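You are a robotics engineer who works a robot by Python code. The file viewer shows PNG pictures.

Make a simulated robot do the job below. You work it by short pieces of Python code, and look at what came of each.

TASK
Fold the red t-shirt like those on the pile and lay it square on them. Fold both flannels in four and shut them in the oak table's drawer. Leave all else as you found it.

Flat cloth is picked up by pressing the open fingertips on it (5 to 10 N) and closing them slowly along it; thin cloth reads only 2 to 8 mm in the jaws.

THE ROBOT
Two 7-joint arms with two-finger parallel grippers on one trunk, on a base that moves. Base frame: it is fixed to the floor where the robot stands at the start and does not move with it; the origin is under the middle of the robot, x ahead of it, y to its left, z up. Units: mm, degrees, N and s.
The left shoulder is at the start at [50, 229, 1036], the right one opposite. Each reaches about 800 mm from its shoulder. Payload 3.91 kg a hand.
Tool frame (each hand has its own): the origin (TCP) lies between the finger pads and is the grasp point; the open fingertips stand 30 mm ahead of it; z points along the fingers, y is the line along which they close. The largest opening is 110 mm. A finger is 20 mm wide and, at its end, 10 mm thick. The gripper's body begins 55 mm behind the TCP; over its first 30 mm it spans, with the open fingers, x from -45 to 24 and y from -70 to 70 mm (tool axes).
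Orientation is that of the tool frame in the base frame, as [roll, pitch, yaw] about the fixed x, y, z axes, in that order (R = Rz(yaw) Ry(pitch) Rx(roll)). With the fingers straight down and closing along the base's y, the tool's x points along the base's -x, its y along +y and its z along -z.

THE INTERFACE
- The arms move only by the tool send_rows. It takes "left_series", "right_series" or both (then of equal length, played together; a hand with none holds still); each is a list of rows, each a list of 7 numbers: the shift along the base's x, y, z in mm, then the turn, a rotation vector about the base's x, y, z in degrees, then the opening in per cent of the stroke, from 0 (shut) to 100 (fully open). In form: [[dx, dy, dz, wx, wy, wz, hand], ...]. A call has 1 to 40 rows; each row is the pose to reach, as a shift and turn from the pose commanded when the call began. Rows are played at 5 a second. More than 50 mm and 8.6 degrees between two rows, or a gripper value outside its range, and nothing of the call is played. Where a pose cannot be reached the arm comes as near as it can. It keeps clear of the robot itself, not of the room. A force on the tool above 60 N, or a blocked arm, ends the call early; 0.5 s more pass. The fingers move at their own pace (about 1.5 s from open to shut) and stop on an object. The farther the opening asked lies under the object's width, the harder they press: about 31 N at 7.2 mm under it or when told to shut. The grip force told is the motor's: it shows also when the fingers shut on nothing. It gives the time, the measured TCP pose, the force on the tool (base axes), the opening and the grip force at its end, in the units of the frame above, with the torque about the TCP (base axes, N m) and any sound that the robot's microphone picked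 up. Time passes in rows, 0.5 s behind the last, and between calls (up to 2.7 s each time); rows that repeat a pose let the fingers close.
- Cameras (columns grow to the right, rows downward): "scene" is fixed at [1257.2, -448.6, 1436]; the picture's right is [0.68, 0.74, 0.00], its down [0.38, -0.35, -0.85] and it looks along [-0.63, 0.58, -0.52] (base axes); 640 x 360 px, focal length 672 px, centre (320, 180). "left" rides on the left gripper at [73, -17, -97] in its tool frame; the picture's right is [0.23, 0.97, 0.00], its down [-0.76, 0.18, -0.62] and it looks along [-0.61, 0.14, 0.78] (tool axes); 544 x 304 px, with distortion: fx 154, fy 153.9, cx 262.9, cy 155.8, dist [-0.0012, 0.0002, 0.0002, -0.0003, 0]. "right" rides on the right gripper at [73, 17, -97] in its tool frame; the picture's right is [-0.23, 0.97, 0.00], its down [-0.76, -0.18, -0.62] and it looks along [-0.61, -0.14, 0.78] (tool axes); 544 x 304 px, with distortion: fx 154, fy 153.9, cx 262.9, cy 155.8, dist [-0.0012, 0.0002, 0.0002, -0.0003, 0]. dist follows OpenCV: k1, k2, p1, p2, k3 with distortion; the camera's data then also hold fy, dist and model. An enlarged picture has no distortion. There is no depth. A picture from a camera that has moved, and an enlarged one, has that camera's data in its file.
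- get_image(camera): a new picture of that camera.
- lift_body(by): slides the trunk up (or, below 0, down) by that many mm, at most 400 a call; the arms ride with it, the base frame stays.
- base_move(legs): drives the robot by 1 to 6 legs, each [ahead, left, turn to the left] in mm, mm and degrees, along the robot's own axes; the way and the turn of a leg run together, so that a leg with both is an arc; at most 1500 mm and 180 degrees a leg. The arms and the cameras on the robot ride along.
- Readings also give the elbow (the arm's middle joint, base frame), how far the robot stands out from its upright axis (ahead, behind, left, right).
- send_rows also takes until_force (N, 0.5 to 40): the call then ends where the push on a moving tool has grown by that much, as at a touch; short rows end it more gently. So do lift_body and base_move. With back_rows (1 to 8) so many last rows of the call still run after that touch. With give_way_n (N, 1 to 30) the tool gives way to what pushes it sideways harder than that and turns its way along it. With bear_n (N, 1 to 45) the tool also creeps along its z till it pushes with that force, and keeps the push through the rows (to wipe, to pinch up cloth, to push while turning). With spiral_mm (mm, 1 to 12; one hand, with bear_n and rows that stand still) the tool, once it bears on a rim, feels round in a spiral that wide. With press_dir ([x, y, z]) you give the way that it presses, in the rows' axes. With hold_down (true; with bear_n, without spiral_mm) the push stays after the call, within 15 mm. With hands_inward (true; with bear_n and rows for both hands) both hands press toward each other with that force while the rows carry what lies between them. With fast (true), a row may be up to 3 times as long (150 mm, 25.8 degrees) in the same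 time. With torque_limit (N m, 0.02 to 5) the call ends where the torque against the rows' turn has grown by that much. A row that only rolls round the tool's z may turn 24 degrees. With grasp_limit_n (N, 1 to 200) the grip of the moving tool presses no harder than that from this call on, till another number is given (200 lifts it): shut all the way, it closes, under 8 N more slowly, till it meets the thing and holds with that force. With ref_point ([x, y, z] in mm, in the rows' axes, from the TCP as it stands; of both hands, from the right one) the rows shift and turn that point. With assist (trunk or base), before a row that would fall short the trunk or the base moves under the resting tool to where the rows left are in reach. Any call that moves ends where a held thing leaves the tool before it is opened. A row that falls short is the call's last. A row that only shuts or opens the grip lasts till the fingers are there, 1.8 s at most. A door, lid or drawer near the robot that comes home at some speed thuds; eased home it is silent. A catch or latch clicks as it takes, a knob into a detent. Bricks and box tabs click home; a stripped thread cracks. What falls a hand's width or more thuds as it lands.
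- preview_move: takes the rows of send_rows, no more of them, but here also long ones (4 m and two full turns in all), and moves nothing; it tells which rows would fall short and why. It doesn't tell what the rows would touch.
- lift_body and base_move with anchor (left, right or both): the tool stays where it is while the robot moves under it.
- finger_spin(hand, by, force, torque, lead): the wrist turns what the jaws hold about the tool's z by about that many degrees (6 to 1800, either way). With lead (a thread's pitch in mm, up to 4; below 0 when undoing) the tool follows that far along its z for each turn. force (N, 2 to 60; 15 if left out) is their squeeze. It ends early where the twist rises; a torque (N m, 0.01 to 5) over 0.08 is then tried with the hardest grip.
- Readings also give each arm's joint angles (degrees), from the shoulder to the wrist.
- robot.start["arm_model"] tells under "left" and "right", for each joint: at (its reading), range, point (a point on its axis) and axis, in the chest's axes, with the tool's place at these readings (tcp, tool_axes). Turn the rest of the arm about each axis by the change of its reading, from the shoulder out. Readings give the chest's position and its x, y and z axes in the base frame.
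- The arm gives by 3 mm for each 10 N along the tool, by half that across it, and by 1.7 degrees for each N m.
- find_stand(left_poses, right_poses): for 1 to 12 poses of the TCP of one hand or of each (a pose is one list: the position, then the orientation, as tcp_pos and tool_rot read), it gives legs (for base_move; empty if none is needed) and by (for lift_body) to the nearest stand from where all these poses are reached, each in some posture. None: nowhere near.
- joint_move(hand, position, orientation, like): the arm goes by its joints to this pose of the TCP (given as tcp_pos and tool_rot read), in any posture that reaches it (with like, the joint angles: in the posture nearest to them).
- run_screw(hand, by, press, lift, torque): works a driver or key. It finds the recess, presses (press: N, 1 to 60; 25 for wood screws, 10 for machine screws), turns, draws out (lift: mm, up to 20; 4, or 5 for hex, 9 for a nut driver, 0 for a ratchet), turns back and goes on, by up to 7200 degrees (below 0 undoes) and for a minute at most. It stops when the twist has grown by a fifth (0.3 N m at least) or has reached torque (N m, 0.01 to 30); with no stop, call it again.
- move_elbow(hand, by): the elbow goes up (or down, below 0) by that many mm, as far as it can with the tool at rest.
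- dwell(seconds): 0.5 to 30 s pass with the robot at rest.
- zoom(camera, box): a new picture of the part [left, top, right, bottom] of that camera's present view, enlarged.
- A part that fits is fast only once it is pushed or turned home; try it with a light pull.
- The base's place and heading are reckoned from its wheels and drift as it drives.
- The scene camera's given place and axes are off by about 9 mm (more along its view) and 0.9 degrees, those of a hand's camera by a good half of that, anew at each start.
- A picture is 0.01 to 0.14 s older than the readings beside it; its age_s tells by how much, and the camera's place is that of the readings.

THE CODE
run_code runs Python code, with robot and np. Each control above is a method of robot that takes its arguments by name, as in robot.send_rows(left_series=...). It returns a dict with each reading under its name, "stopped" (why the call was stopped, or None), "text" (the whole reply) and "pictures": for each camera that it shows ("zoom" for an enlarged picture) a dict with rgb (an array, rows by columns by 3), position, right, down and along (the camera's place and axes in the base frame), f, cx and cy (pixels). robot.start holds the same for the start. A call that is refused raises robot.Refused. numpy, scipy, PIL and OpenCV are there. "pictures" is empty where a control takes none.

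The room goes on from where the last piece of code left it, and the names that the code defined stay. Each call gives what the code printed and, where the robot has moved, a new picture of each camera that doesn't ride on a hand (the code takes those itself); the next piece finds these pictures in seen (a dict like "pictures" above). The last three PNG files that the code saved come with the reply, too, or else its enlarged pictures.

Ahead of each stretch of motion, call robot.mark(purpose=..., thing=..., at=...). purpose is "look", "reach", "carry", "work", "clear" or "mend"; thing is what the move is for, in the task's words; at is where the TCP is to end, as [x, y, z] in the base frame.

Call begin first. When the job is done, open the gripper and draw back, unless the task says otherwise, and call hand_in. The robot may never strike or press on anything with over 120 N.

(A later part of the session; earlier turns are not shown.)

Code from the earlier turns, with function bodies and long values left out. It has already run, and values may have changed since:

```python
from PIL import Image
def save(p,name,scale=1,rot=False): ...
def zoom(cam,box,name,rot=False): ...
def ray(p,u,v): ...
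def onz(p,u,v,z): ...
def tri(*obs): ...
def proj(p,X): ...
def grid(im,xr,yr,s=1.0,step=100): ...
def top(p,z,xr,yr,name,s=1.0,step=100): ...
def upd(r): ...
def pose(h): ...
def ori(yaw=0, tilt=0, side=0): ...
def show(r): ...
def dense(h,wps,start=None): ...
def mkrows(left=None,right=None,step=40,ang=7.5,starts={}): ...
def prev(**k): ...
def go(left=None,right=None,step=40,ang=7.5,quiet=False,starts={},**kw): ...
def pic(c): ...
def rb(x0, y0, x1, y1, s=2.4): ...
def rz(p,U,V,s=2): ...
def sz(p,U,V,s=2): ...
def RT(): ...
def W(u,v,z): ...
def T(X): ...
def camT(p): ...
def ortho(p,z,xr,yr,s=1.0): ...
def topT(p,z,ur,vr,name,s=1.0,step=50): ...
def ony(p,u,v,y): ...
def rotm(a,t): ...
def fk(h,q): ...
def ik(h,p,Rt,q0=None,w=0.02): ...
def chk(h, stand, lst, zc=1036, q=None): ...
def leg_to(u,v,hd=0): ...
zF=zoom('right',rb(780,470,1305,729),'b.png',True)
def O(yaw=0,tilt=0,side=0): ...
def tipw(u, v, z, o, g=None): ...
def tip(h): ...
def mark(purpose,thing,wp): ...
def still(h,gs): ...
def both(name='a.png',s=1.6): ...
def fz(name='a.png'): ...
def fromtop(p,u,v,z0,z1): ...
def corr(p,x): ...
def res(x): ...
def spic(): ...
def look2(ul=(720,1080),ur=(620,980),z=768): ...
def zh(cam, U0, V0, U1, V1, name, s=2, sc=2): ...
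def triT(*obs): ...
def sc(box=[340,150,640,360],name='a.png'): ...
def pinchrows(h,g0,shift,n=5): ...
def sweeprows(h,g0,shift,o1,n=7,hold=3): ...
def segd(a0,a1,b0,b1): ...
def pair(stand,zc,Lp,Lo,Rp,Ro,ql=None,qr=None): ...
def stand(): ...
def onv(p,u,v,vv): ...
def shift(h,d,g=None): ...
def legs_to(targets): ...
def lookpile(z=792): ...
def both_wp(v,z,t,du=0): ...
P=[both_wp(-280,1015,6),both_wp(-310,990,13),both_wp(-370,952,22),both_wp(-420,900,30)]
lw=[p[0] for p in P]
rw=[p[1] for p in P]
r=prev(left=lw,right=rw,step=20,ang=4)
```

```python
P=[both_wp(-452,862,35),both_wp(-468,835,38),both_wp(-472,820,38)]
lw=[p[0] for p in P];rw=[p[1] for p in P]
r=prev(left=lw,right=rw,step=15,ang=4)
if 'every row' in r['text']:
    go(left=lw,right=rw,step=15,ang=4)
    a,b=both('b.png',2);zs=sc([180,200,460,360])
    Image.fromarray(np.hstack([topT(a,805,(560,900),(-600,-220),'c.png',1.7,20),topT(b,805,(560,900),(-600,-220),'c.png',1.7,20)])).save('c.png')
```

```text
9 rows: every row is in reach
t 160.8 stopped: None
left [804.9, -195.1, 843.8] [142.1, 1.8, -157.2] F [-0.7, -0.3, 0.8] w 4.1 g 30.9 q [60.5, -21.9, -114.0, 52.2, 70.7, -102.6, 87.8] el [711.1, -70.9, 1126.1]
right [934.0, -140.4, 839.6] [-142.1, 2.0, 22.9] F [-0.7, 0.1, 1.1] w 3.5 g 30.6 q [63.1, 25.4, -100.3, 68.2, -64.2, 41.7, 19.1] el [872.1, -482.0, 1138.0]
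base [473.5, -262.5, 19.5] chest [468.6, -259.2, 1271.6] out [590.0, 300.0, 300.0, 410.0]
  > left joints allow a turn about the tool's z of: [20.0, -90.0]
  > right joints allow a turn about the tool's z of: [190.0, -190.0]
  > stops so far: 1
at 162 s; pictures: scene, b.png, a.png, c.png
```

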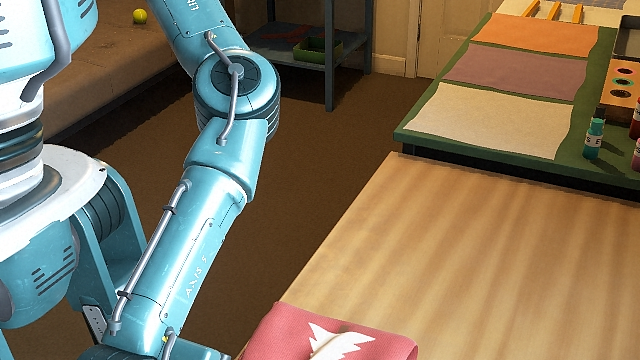

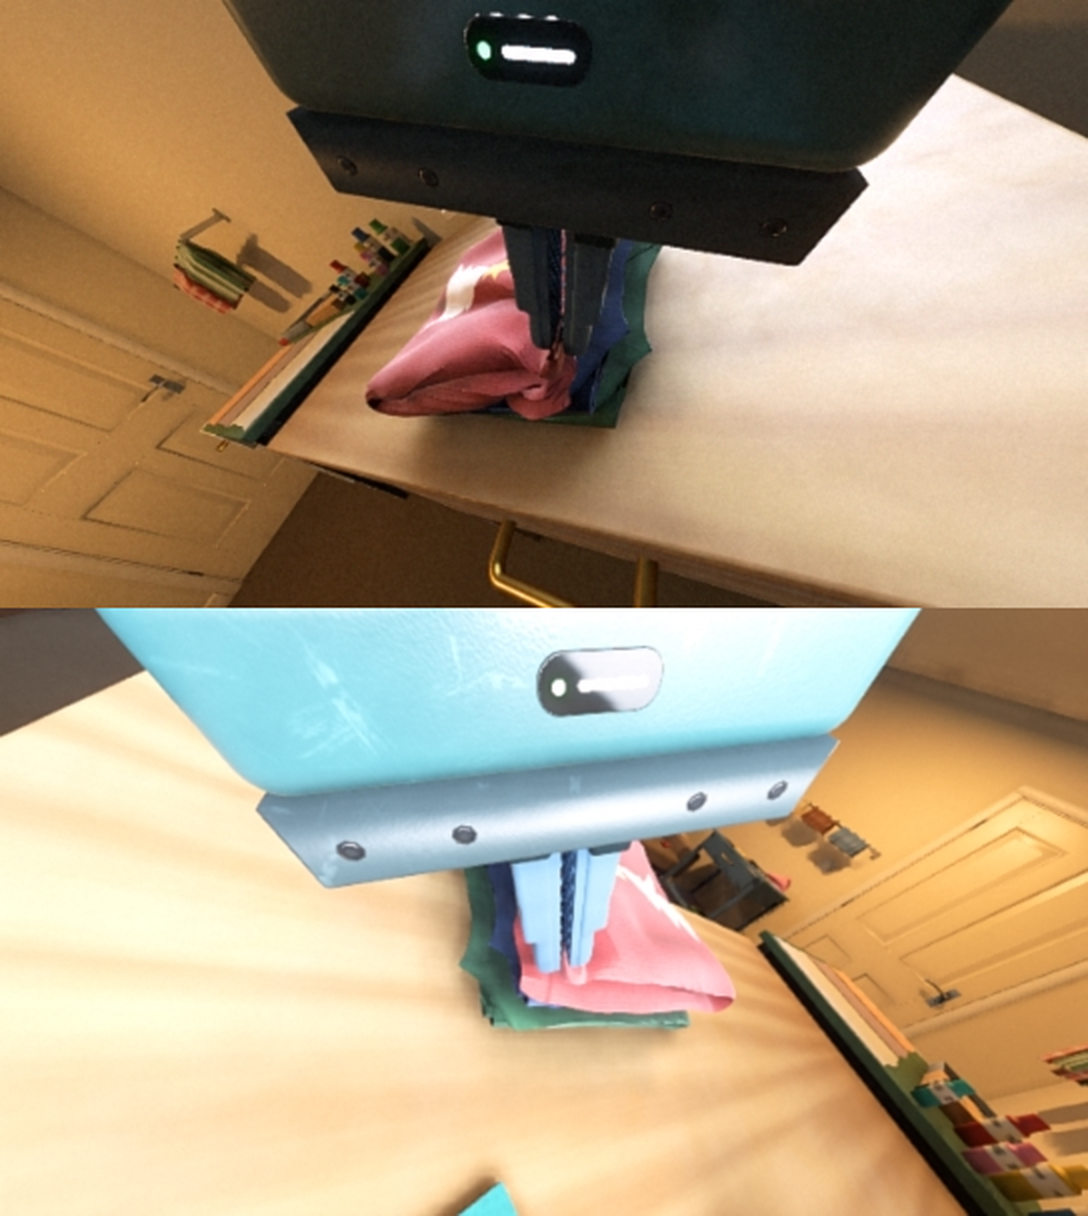

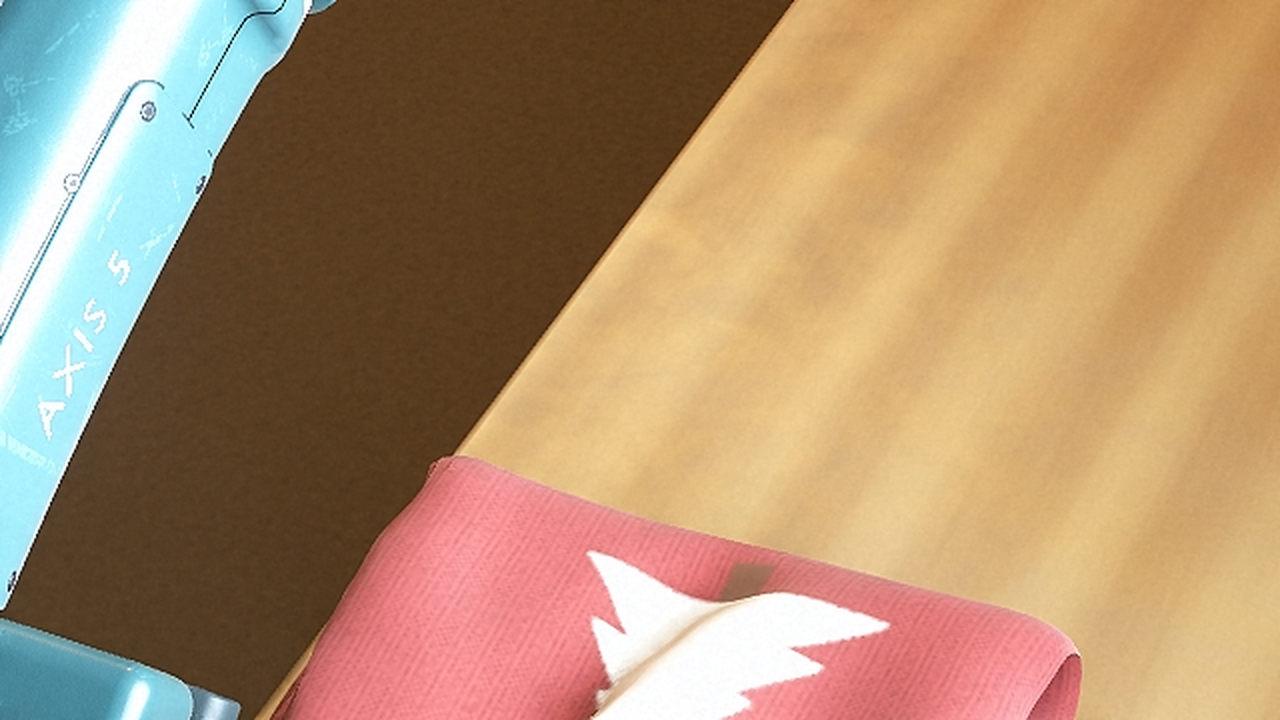

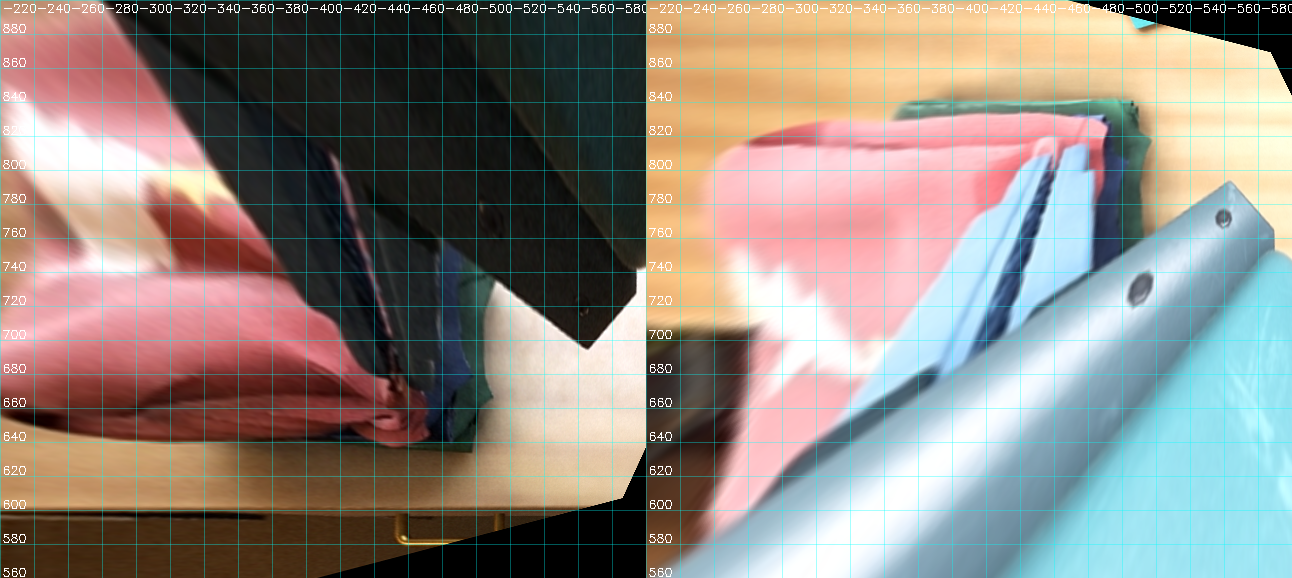

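```python
go(left=[tipw(663,-472,819,(0,2,37))],right=[tipw(812,-472,814,(-180,2,-37))],step=5,quiet=True)
mark('clear','red t-shirt',tipw(660,-500,950,(0,-10,0)))
r=upd(robot.send_rows(left_series=still('left',[12,15,15]),right_series=still('right',[12,15,15])))
lw=[tipw(663,-488,815,(0,2,26),15),tipw(663,-512,811,(0,2,12),15),tipw(663,-520,850,(0,2,6),20),tipw(680,-440,980,(0,-8,0),30)]
rw=[tipw(812,-488,810,(-180,2,-26),15),tipw(812,-512,806,(-180,2,-12),15),tipw(815,-520,850,(-180,2,-6),20),tipw(850,-560,960,(-150,2,0),30)]
r=prev(left=lw,right=rw,step=[10,10,25,35])
if 'every row' in r['text']:
    go(left=lw,right=rw,step=[10,10,25,35])
    a,b=both('b.png',2);za=zh('left',330,330,830,610,'a.png')
    Image.fromarray(np.hstack([topT(a,812,(560,900),(-600,-220),'c.png',1.7,20),topT(b,812,(560,900),(-600,-220),'c.png',1.7,20)])).save('c.png')
```

```text
11 rows: every row is in reach
t 172.8 stopped: None
left [800.9, -142.0, 1010.2] [-179.9, -8.1, -157.3] F [-0.1, -0.2, -0.3] w 33.9 g 0.1 q [75.5, 16.9, -88.1, 104.1, 84.1, -90.9, 90.2] el [691.8, 138.1, 1198.0]
right [1000.4, -187.5, 989.7] [-179.8, 1.7, 52.7] F [0.0, -0.1, -0.4] w 33.9 g 0.0 q [95.1, 20.1, -116.1, 76.5, -78.1, 69.2, 19.6] el [901.8, -444.1, 1289.9]
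base [473.5, -262.5, 19.5] chest [468.9, -258.9, 1272.4] out [620.0, 300.0, 350.0, 390.0]
  > left joints allow a turn about the tool's z of: [260.0, -80.0]
  > right joints allow a turn about the tool's z of: [160.0, -190.0]
  > stops so far: 1
Traceback (most recent call last):
  File "code68", line 10, in <module>
    a,b=both('b.png',2);za=zh('left',330,330,830,610,'a.png')
                           ~~^^^^^^^^^^^^^^^^^^^^^^^^^^^^^^^^
  File "code29", line 4, in zh
    p=robot.zoom(camera=cam,box=[544-U1/s,304-V1/s,544-U0/s,304-V0/s])['pictures']['zoom'];save(p,name,sc,True);return p
      ~~~~~~~~~~^^^^^^^^^^^^^^^^^^^^^^^^^^^^^^^^^^^^^^^^^^^^^^^^^^^^^^
Refused: -1.0 is not a number from 0 to 304
at 173 s; pictures: scene, b.png
```

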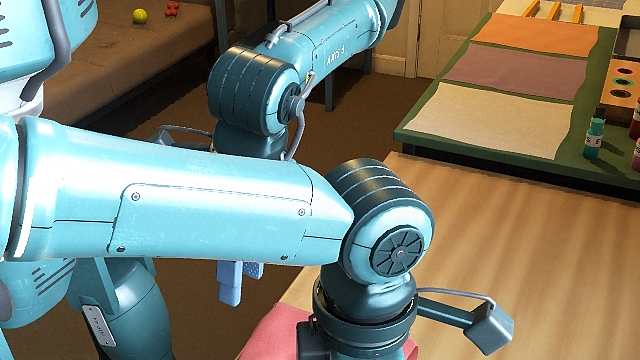

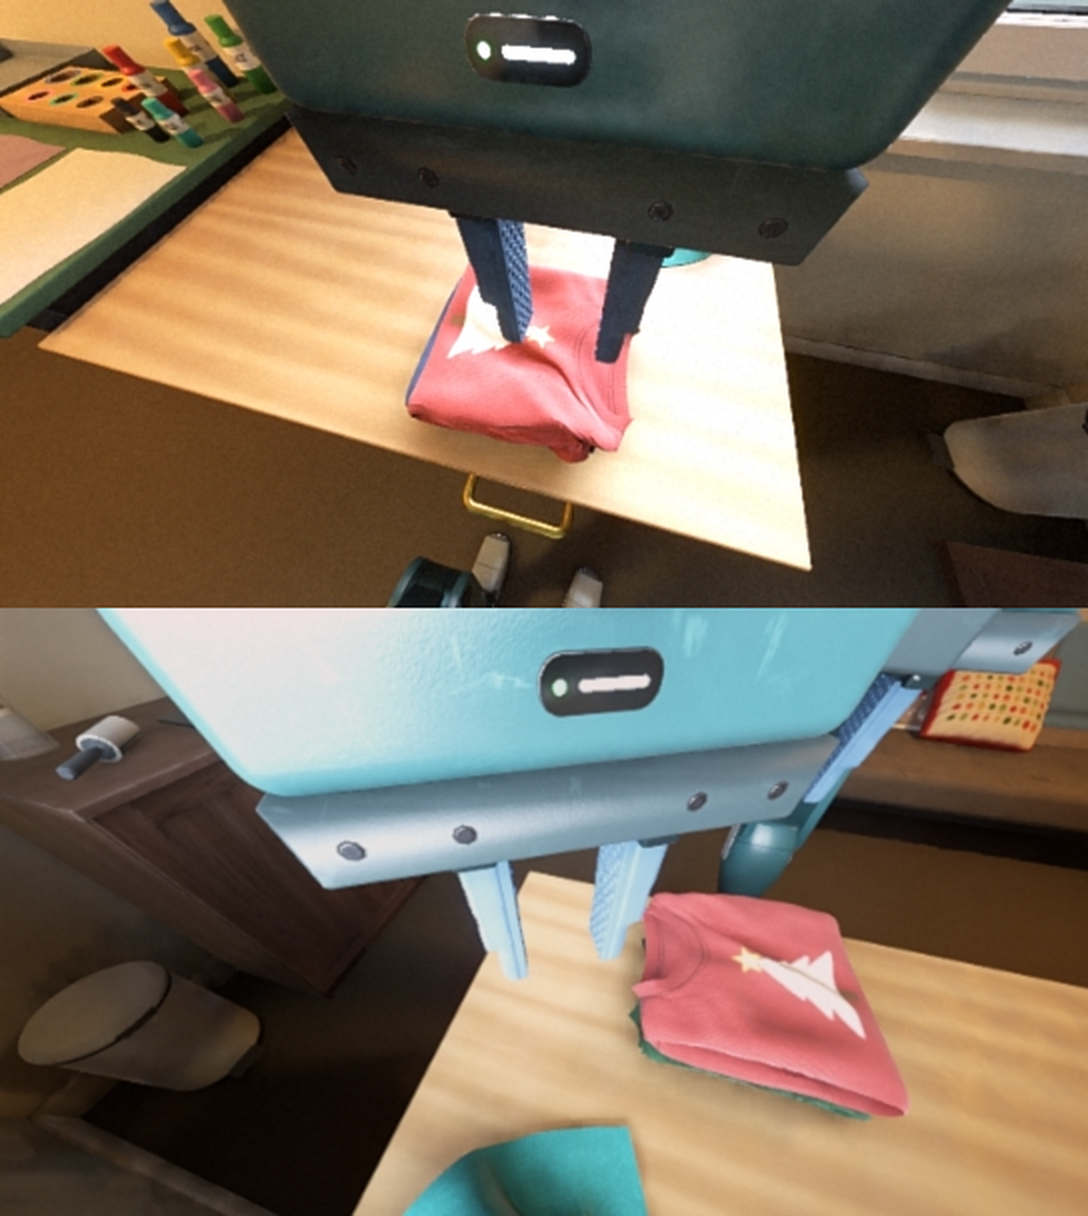

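```python
za=zh('left',330,250,730,480,'a.png');zb=zh('right',560,270,980,520,'b.png')
Image.fromarray(np.hstack([topT(za,812,(560,900),(-600,-220),'c.png',1.7,20),topT(zb,812,(560,900),(-600,-220),'c.png',1.7,20)])).save('c.png')
```

```text
at 173 s; pictures: a.png, b.png, c.png
```

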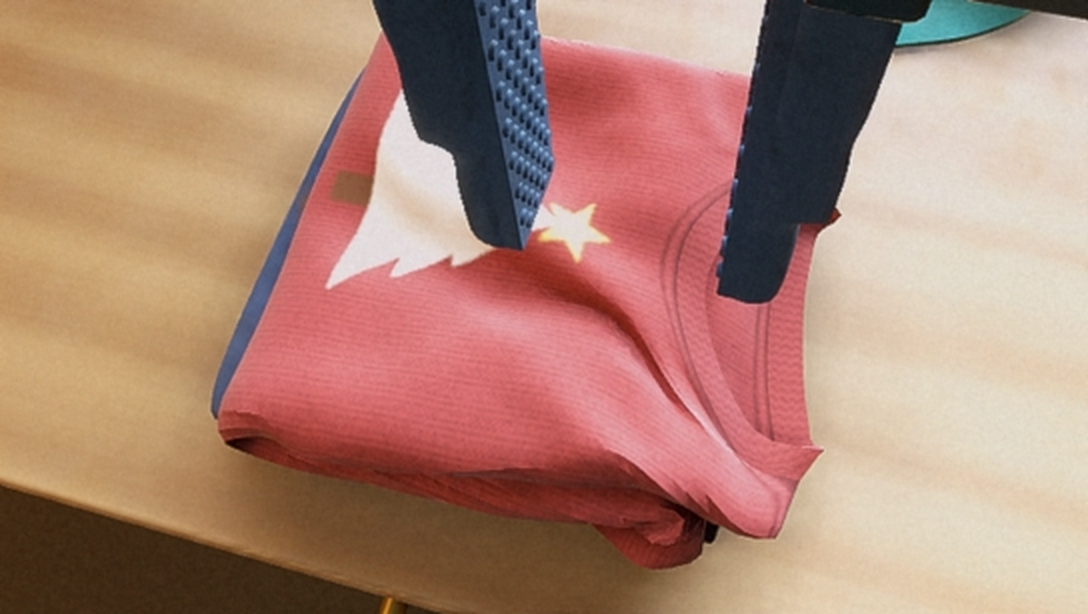

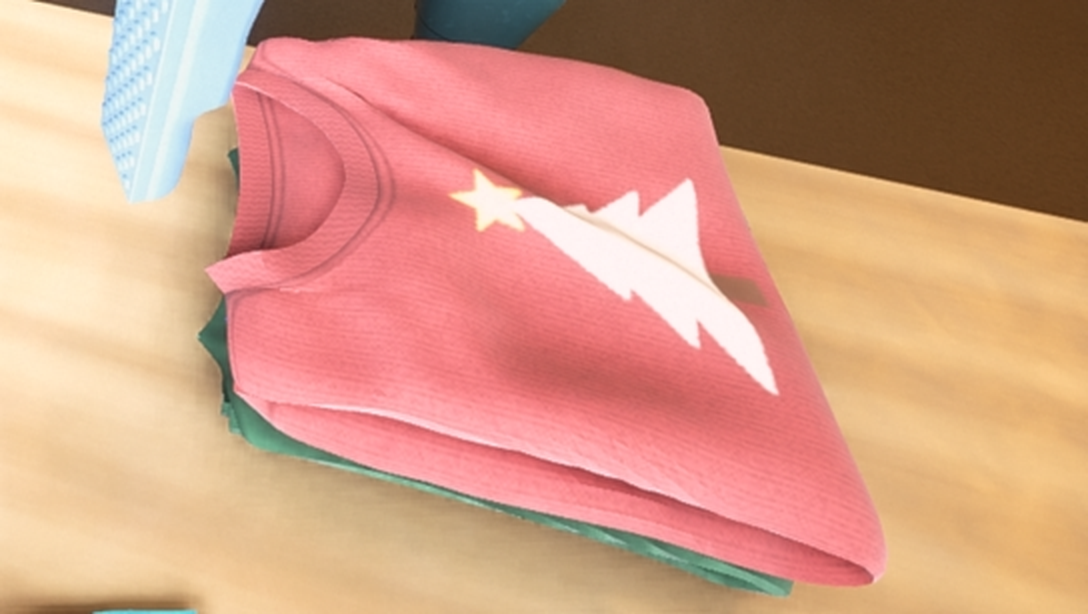

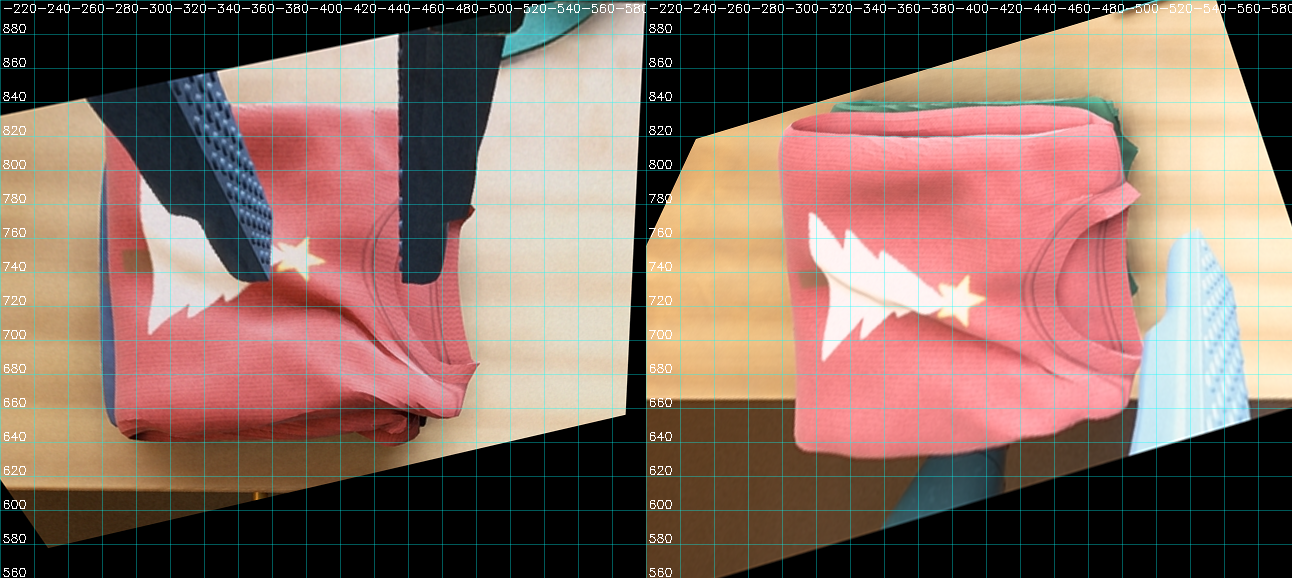

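```python
for n,A,B in [('star',(573,231),(487,202)),('trunk',(349,188),(745,290)),('tree near',(327,289),(692,180)),('near collar tip',(822,449),(233,93)),('far collar tip',(838,214),(205,270)),('tree2',(393,276),(637,191)),('tree3',(451,265),(583,207)),('neck',(710,290),(345,180))]:
    print(n,triT(rz(za,*A),rz(zb,*B)))
```

```text
star (array([ 737., -407.,  831.]), [7.3, 7.3])
trunk (array([ 740., -312.,  819.]), [8.2, 8.2])
tree near (array([ 697., -323.,  824.]), [8.2, 8.2])
near collar tip (array([ 688., -507.,  801.]), [3.8, 3.8])
far collar tip (array([ 781., -505.,  801.]), [5.3, 5.3])
tree2 (array([ 708., -344.,  822.]), [8.0, 8.0])
tree3 (array([ 718., -363.,  818.]), [8.2, 8.2])
neck (array([ 732., -458.,  815.]), [4.3, 4.3])
at 173 s; pictures: none, as the robot has not moved
```

```python
mark('work','red t-shirt',tipw(738,-385,806,(0,0,0)))
go(left=[tipw(685,-405,845,(0,0,0),55)],right=[tipw(880,-600,960,(-120,0,0),35)],quiet=True)
r=go(left=[tipw(685,-405,804,(0,0,0),55)],step=10,until_force=4,quiet=True);print(tip('left'),r['stopped'],r['left_ft_force'])
go(left=[tipw(695,-400,840,(0,0,0),55),tipw(738,-375,848,(0,0,0),60)],step=25,quiet=True)
r=go(left=[tipw(738,-375,805,(0,0,0),60)],step=10,until_force=4,quiet=True);print(tip('left'),r['stopped'],r['left_ft_force'])
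mark('clear','red t-shirt',tipw(700,-330,950,(0,0,0)))
go(left=[tipw(738,-375,850,(0,0,0),60),tipw(700,-330,950,(0,0,0),45)],step=35)
a,b=both('c.png',2)
za=zh('left',480,230,900,480,'a.png');zb=zh('right',480,230,1000,540,'b.png')
```

```text
[ 685.1 -405.6  817.7] stopped in row 4 (left hand): the force on the tool changed by as much as was asked; the commanded pose now lies on the row's line, as far along as the tool got [0.3, 0.1, 2.3]
[ 738.3 -375.8  815.4] stopped in row 5 (left hand): the force on the tool changed by as much as was asked; the commanded pose now lies on the row's line, as far along as the tool got [0.0, 0.0, 2.8]
t 181.3 stopped: None
left [772.5, -33.6, 979.3] [-180.0, -0.1, -157.4] F [-0.3, -0.1, -0.3] w 49.3 g 0.0 q [75.1, 37.7, -94.0, 117.9, 73.5, -84.1, 84.6] el [615.9, 220.0, 1206.0]
right [1044.4, -214.2, 990.3] [179.8, 0.1, 82.7] F [0.0, 0.1, -0.1] w 36.8 g 0.0 q [92.9, 23.2, -113.6, 70.4, -79.6, 69.9, -18.4] el [903.0, -460.0, 1280.0]
base [473.5, -262.5, 19.5] chest [469.1, -259.3, 1273.0] out [630.0, 300.0, 460.0, 410.0]
  > left joints allow a turn about the tool's z of: [260.0, -90.0]
  > stops so far: 1
at 181 s; pictures: scene, c.png, a.png, b.png
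```

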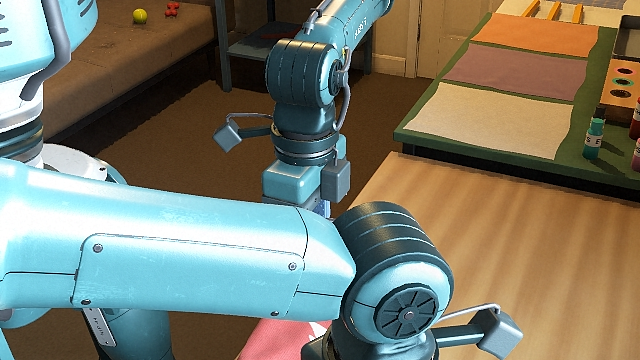

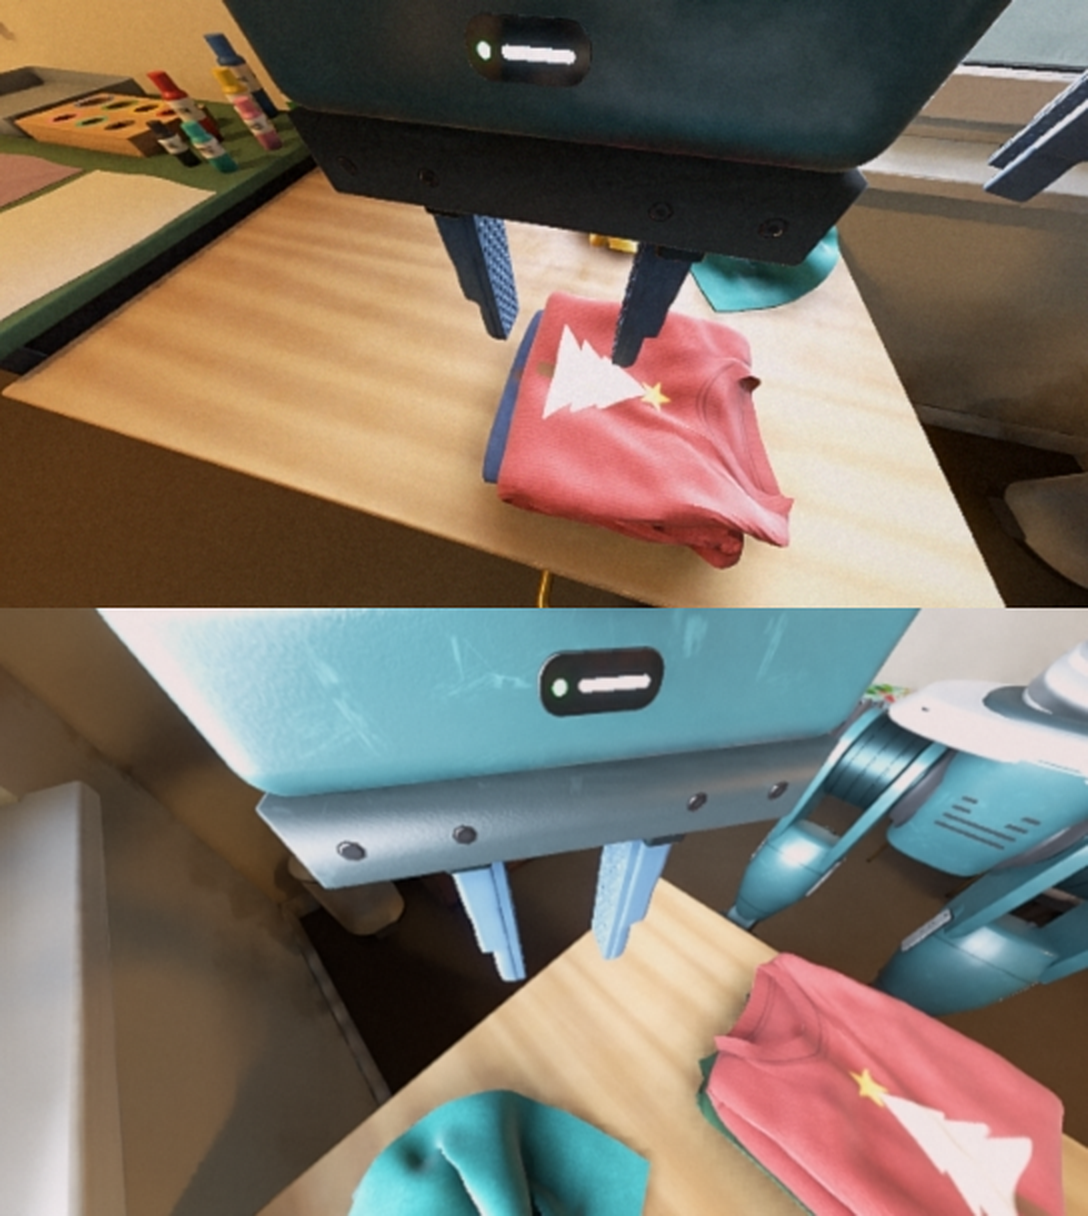

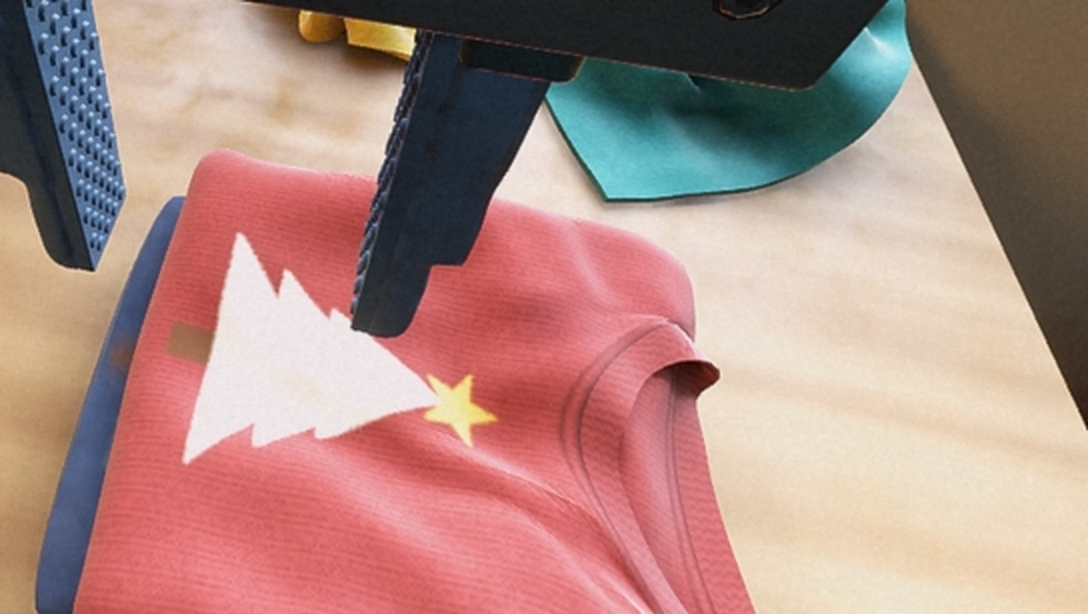

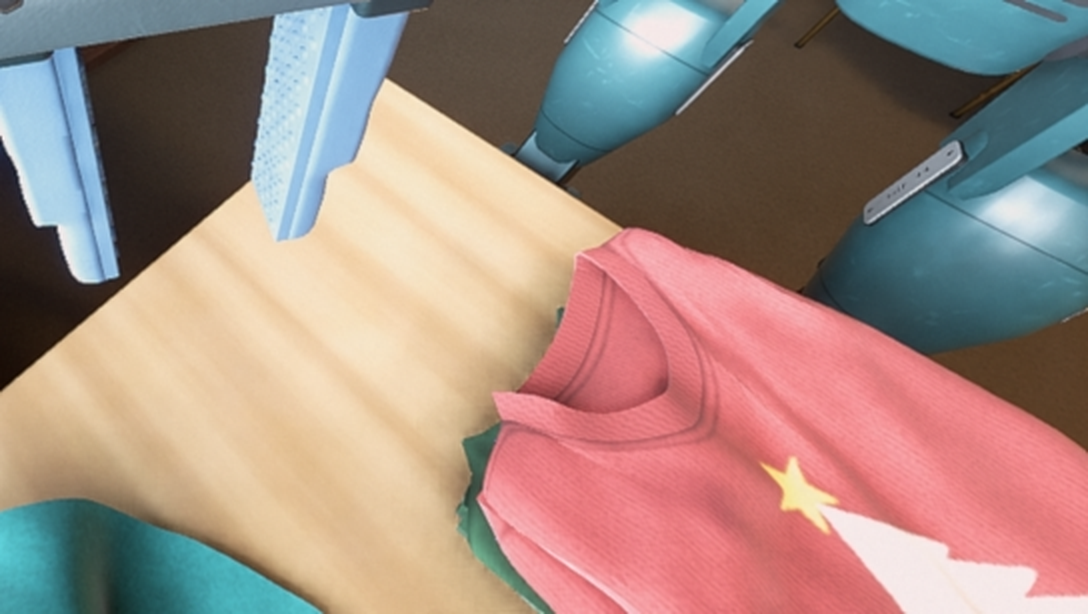

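```python
lg=legs_to([(322,-400,-2),(322,-125,0),(372,-110,0)]);print(lg)
mark('reach','flannels',tipw(920,-270,960,(0,0,0)))
r=upd(robot.base_move(legs=lg));show(r);print(stand(),tip('left'),tip('right'))
r=upd(robot.lift_body(by=-140,anchor='both'));show(r)
print(stand(),tip('left'),tip('right'))
a,b=both('c.png',2)
```

```text
[[-14.637007333586526, 24.254204115238053, 1.1999999999999993], [-4.799655442984622, 274.97207616944235, 2.0], [50.00000000000003, 14.999999999999986, 0.0]]
t 185.7 stopped: None
left [672.8, 287.6, 979.0] [-179.9, -0.4, -154.4] F [0.0, 0.0, -0.5] w 49.3 g 0.1 q [75.0, 37.7, -93.8, 117.6, 73.8, -84.1, 84.2] el [502.1, 531.9, 1205.0]
right [953.4, 121.5, 989.3] [179.9, 0.1, 85.8] F [0.0, 0.1, -0.1] w 36.8 g 0.1 q [92.9, 23.2, -113.7, 70.4, -79.6, 69.8, -18.4] el [825.1, -132.2, 1280.2]
base [385.1, 47.0, 22.4] chest [381.4, 46.5, 1273.1] out [630.0, 300.0, 460.0, 410.0]
  > stops so far: 1
(np.float64(373.4), np.float64(-105.3), -0.3) [731.5   5.6 949. ] [ 926.5 -255.9  959.3]
t 188.2 stopped: None
left [672.6, 287.5, 979.4] [-179.9, -0.3, -154.6] F [-0.1, 0.0, -0.6] w 49.3 g 0.1 q [89.2, 38.1, -82.0, 120.9, 93.6, -96.7, 85.8] el [508.9, 537.1, 1133.1]
right [953.4, 121.2, 990.5] [179.9, 0.0, 85.6] F [0.1, 0.2, -0.3] w 36.8 g 0.0 q [106.1, 25.2, -108.5, 72.6, -72.8, 83.7, -19.0] el [817.0, -144.9, 1207.0]
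base [385.3, 47.2, 22.4] chest [381.1, 46.1, 1133.7] out [630.0, 300.0, 460.0, 420.0]
  > stops so far: 1
(np.float64(373.7), np.float64(-105.1), -0.3) [731.3   5.6 949.4] [ 926.4 -256.1  960.5]
at 188 s; pictures: scene, c.png
```

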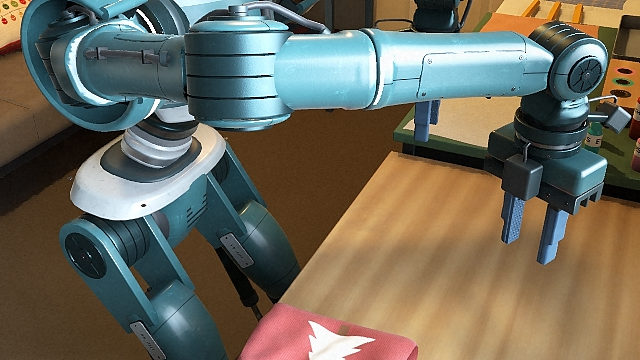

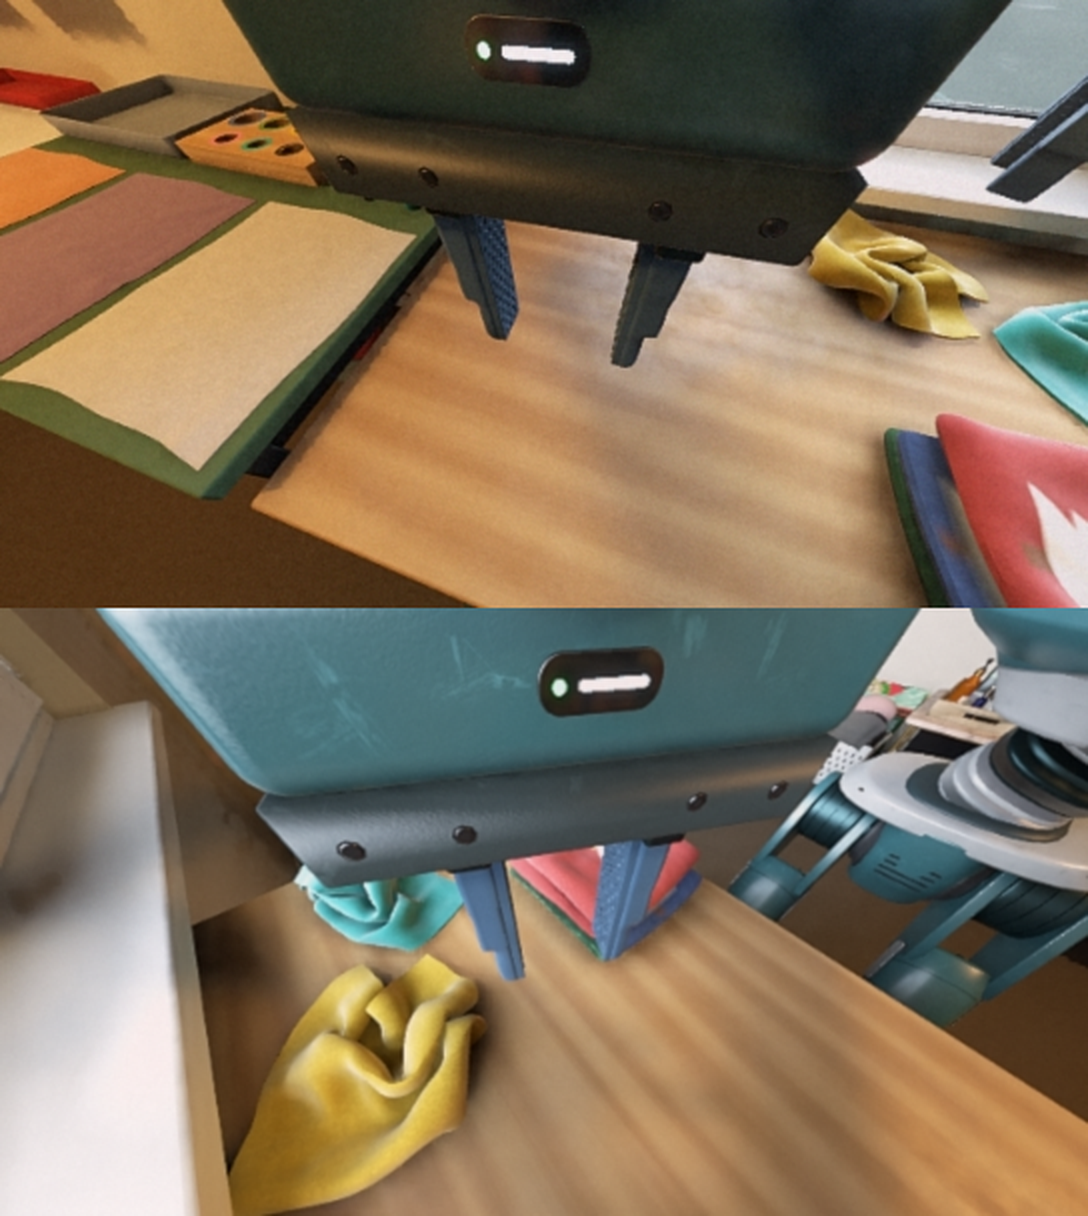

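```python
za=zh('left',790,190,1088,360,'a.png');zb=zh('right',150,320,620,608,'b.png')
Image.fromarray(np.hstack([topT(zb,765,(850,1250),(-560,-200),'c.png',1.7,50),topT(zF,765,(850,1250),(-700,-240),'c.png',1.7,50)])).save('c.png')
print('table corner',T(onz(*rz(a,251,507),762)))
```

```text
table corner [609.45775518 244.49233787 762.        ]
at 188 s; pictures: a.png, b.png, c.png
```

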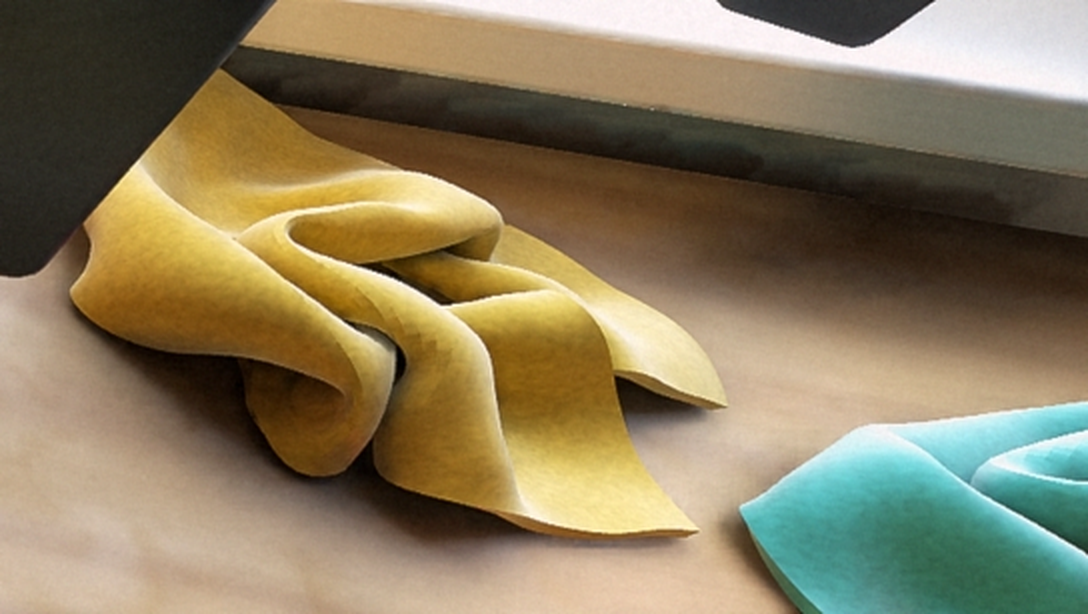

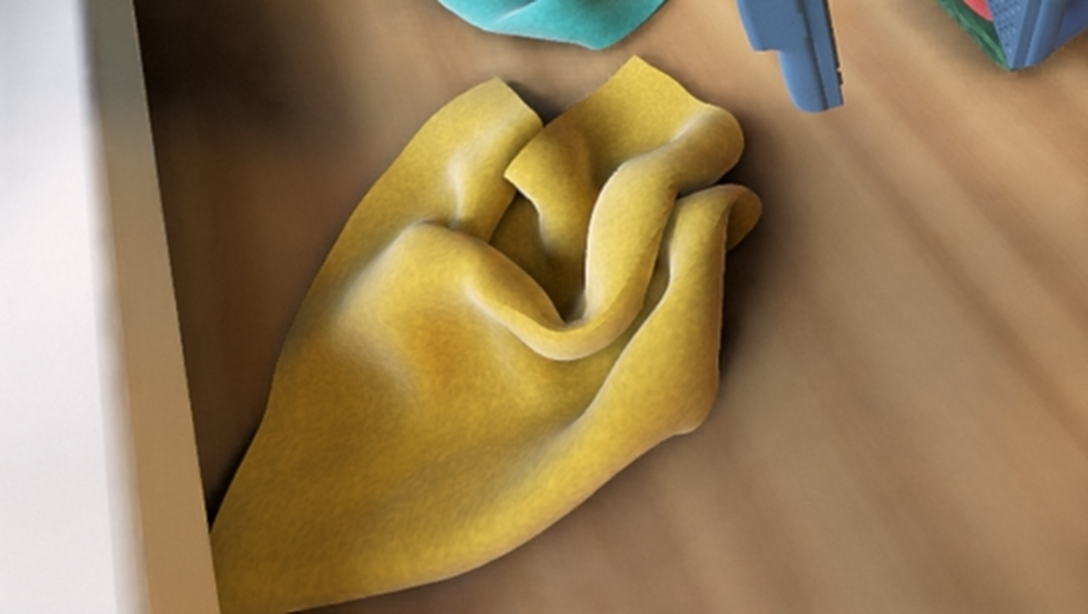

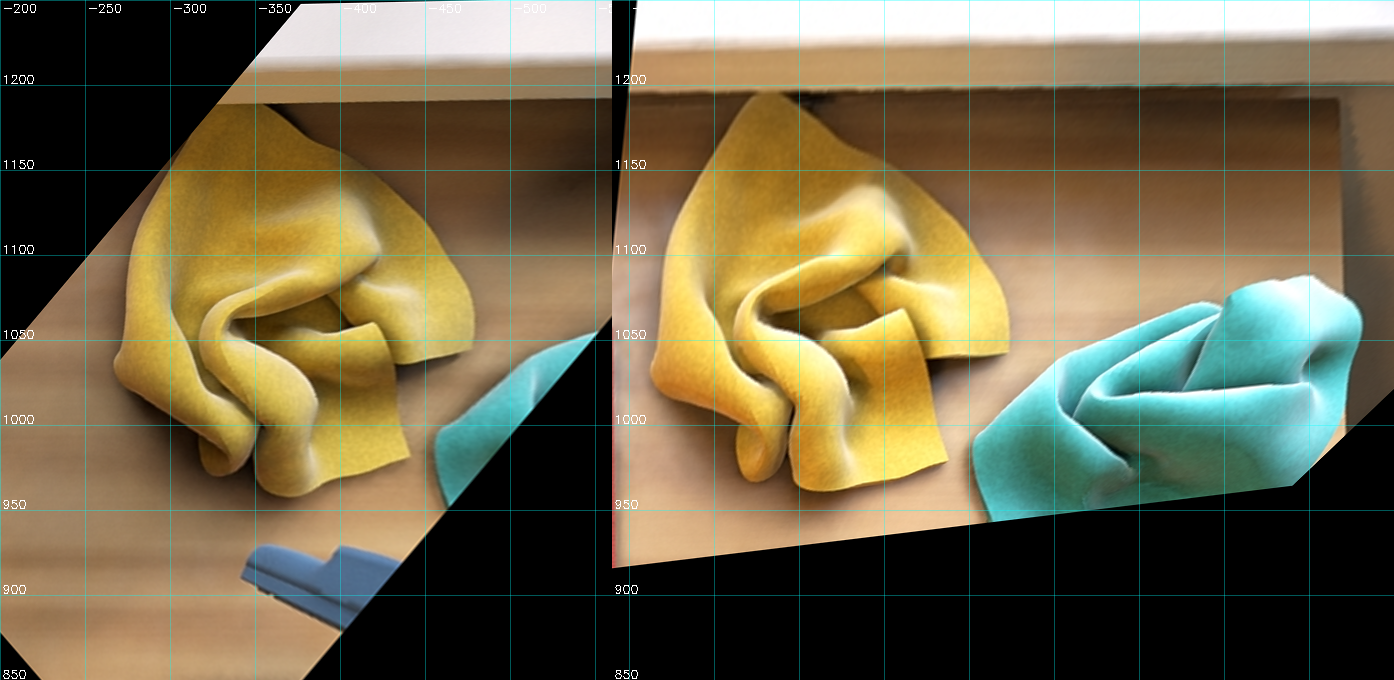

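```python
rw=[tipw(905,-430,900,(-114,0,2),38),tipw(898,-495,815,(-113,0,4),40)]
r=prev(right=rw)
if 'every row' in r['text']:
    mark('reach','teal flannel',rw[-1])
    go(right=rw)
    zb=zh('right',330,230,800,520,'b.png');topT(zb,760,(830,1010),(-600,-400),'c.png',4,10)
```

```text
8 rows: every row is in reach
t 190.3 stopped: None
left [672.6, 287.6, 978.8] [-179.9, -0.3, -154.6] F [-0.3, 0.1, -0.3] w 49.3 g 0.2 q [89.1, 38.2, -82.0, 120.9, 93.6, -96.6, 85.8] el [509.1, 536.9, 1131.9]
right [1017.2, -110.1, 844.4] [175.9, 0.3, 89.7] F [0.0, 0.1, -0.2] w 44.4 g 0.0 q [94.7, 53.6, -116.4, 77.7, -85.4, 65.9, -44.0] el [789.8, -290.9, 1140.9]
base [385.3, 47.2, 22.4] chest [380.9, 46.2, 1133.5] out [590.0, 300.0, 460.0, 540.0]
  > right joints allow a turn about the tool's z of: [220.0, -120.0]
  > stops so far: 1
at 190 s; pictures: scene, b.png, c.png
```

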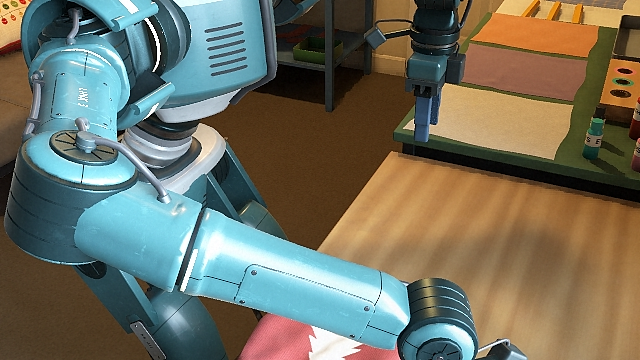

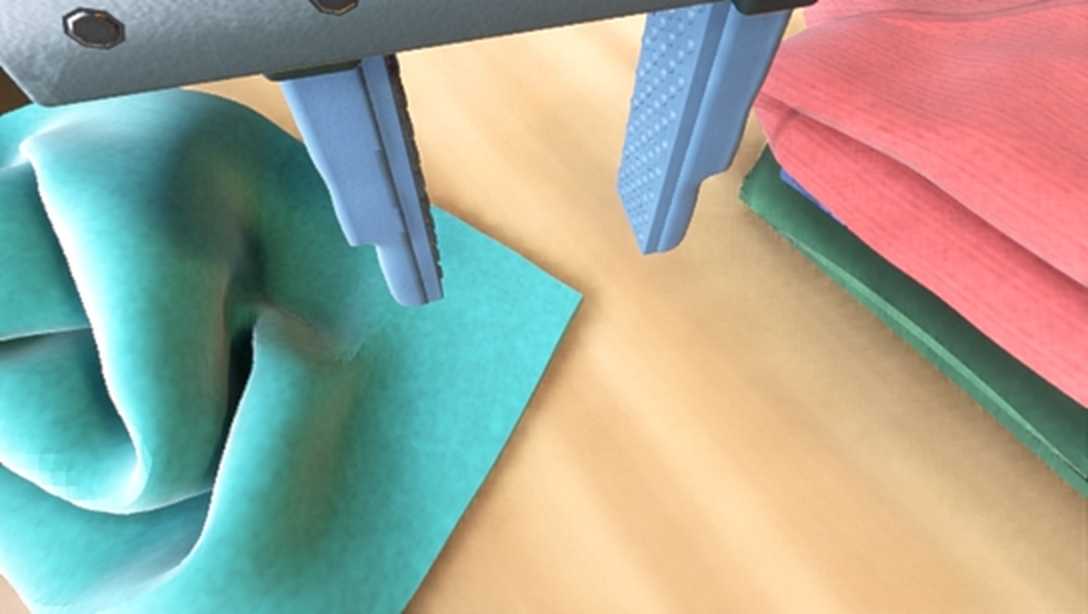

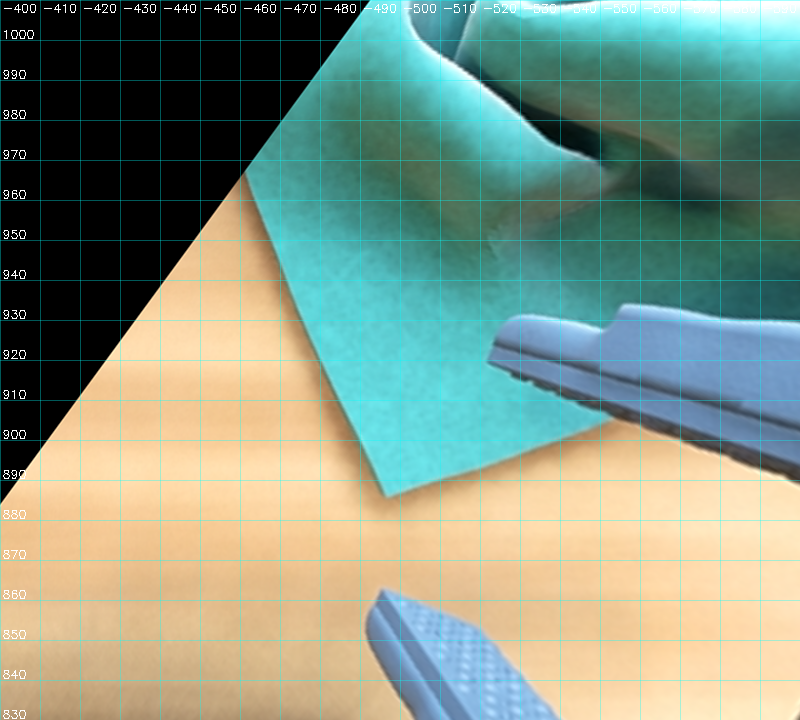

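```python
def edge_pinch(h,corner,b,o,zt,g0=40,bite=33,tilt0=3.5,tilt1=11,n=8,bear=6):
    # o=(yaw,pitch,sign of side tilt); b=inward unit direction
    b=np.array(b,float);b/=np.linalg.norm(b);half=g0*1.1/2;c=np.array(corner,float)+b*(bite-half)
    w=[tipw(c[0],c[1],zt+11,(o[0],o[1],o[2]*tilt0),g0)]
    go(**{h:w},step=20,quiet=True)
    r=upd(robot.send_rows(**{h+'_series':still(h,[g0]*4)},bear_n=bear,press_dir=[0,0,-1]));print('touch',tip(h),r[h+'_ft_force'])
    r=upd(robot.send_rows(**{h+'_series':sweeprows(h,g0,[*(b*(half-1)),0],(o[0],o[1],o[2]*tilt1),n,3)},bear_n=bear,press_dir=[0,0,-1]))
    print('closed',tip(h),r[h+'_width'],r[h+'_grasp_force'],r[h+'_ft_force']);return r
edge_pinch('right',(884,-496),(0.92,-0.39),(-113,0,1),757)
zb=zh('right',330,230,800,520,'b.png')
```

```text
touch [ 894.  -500.2  759.4] [-0.3, -0.3, 3.0]
closed [ 912.5 -506.8  759.8] 6.1 4.0 [-1.7, 0.2, 3.2]
at 195 s; pictures: scene, b.png
```

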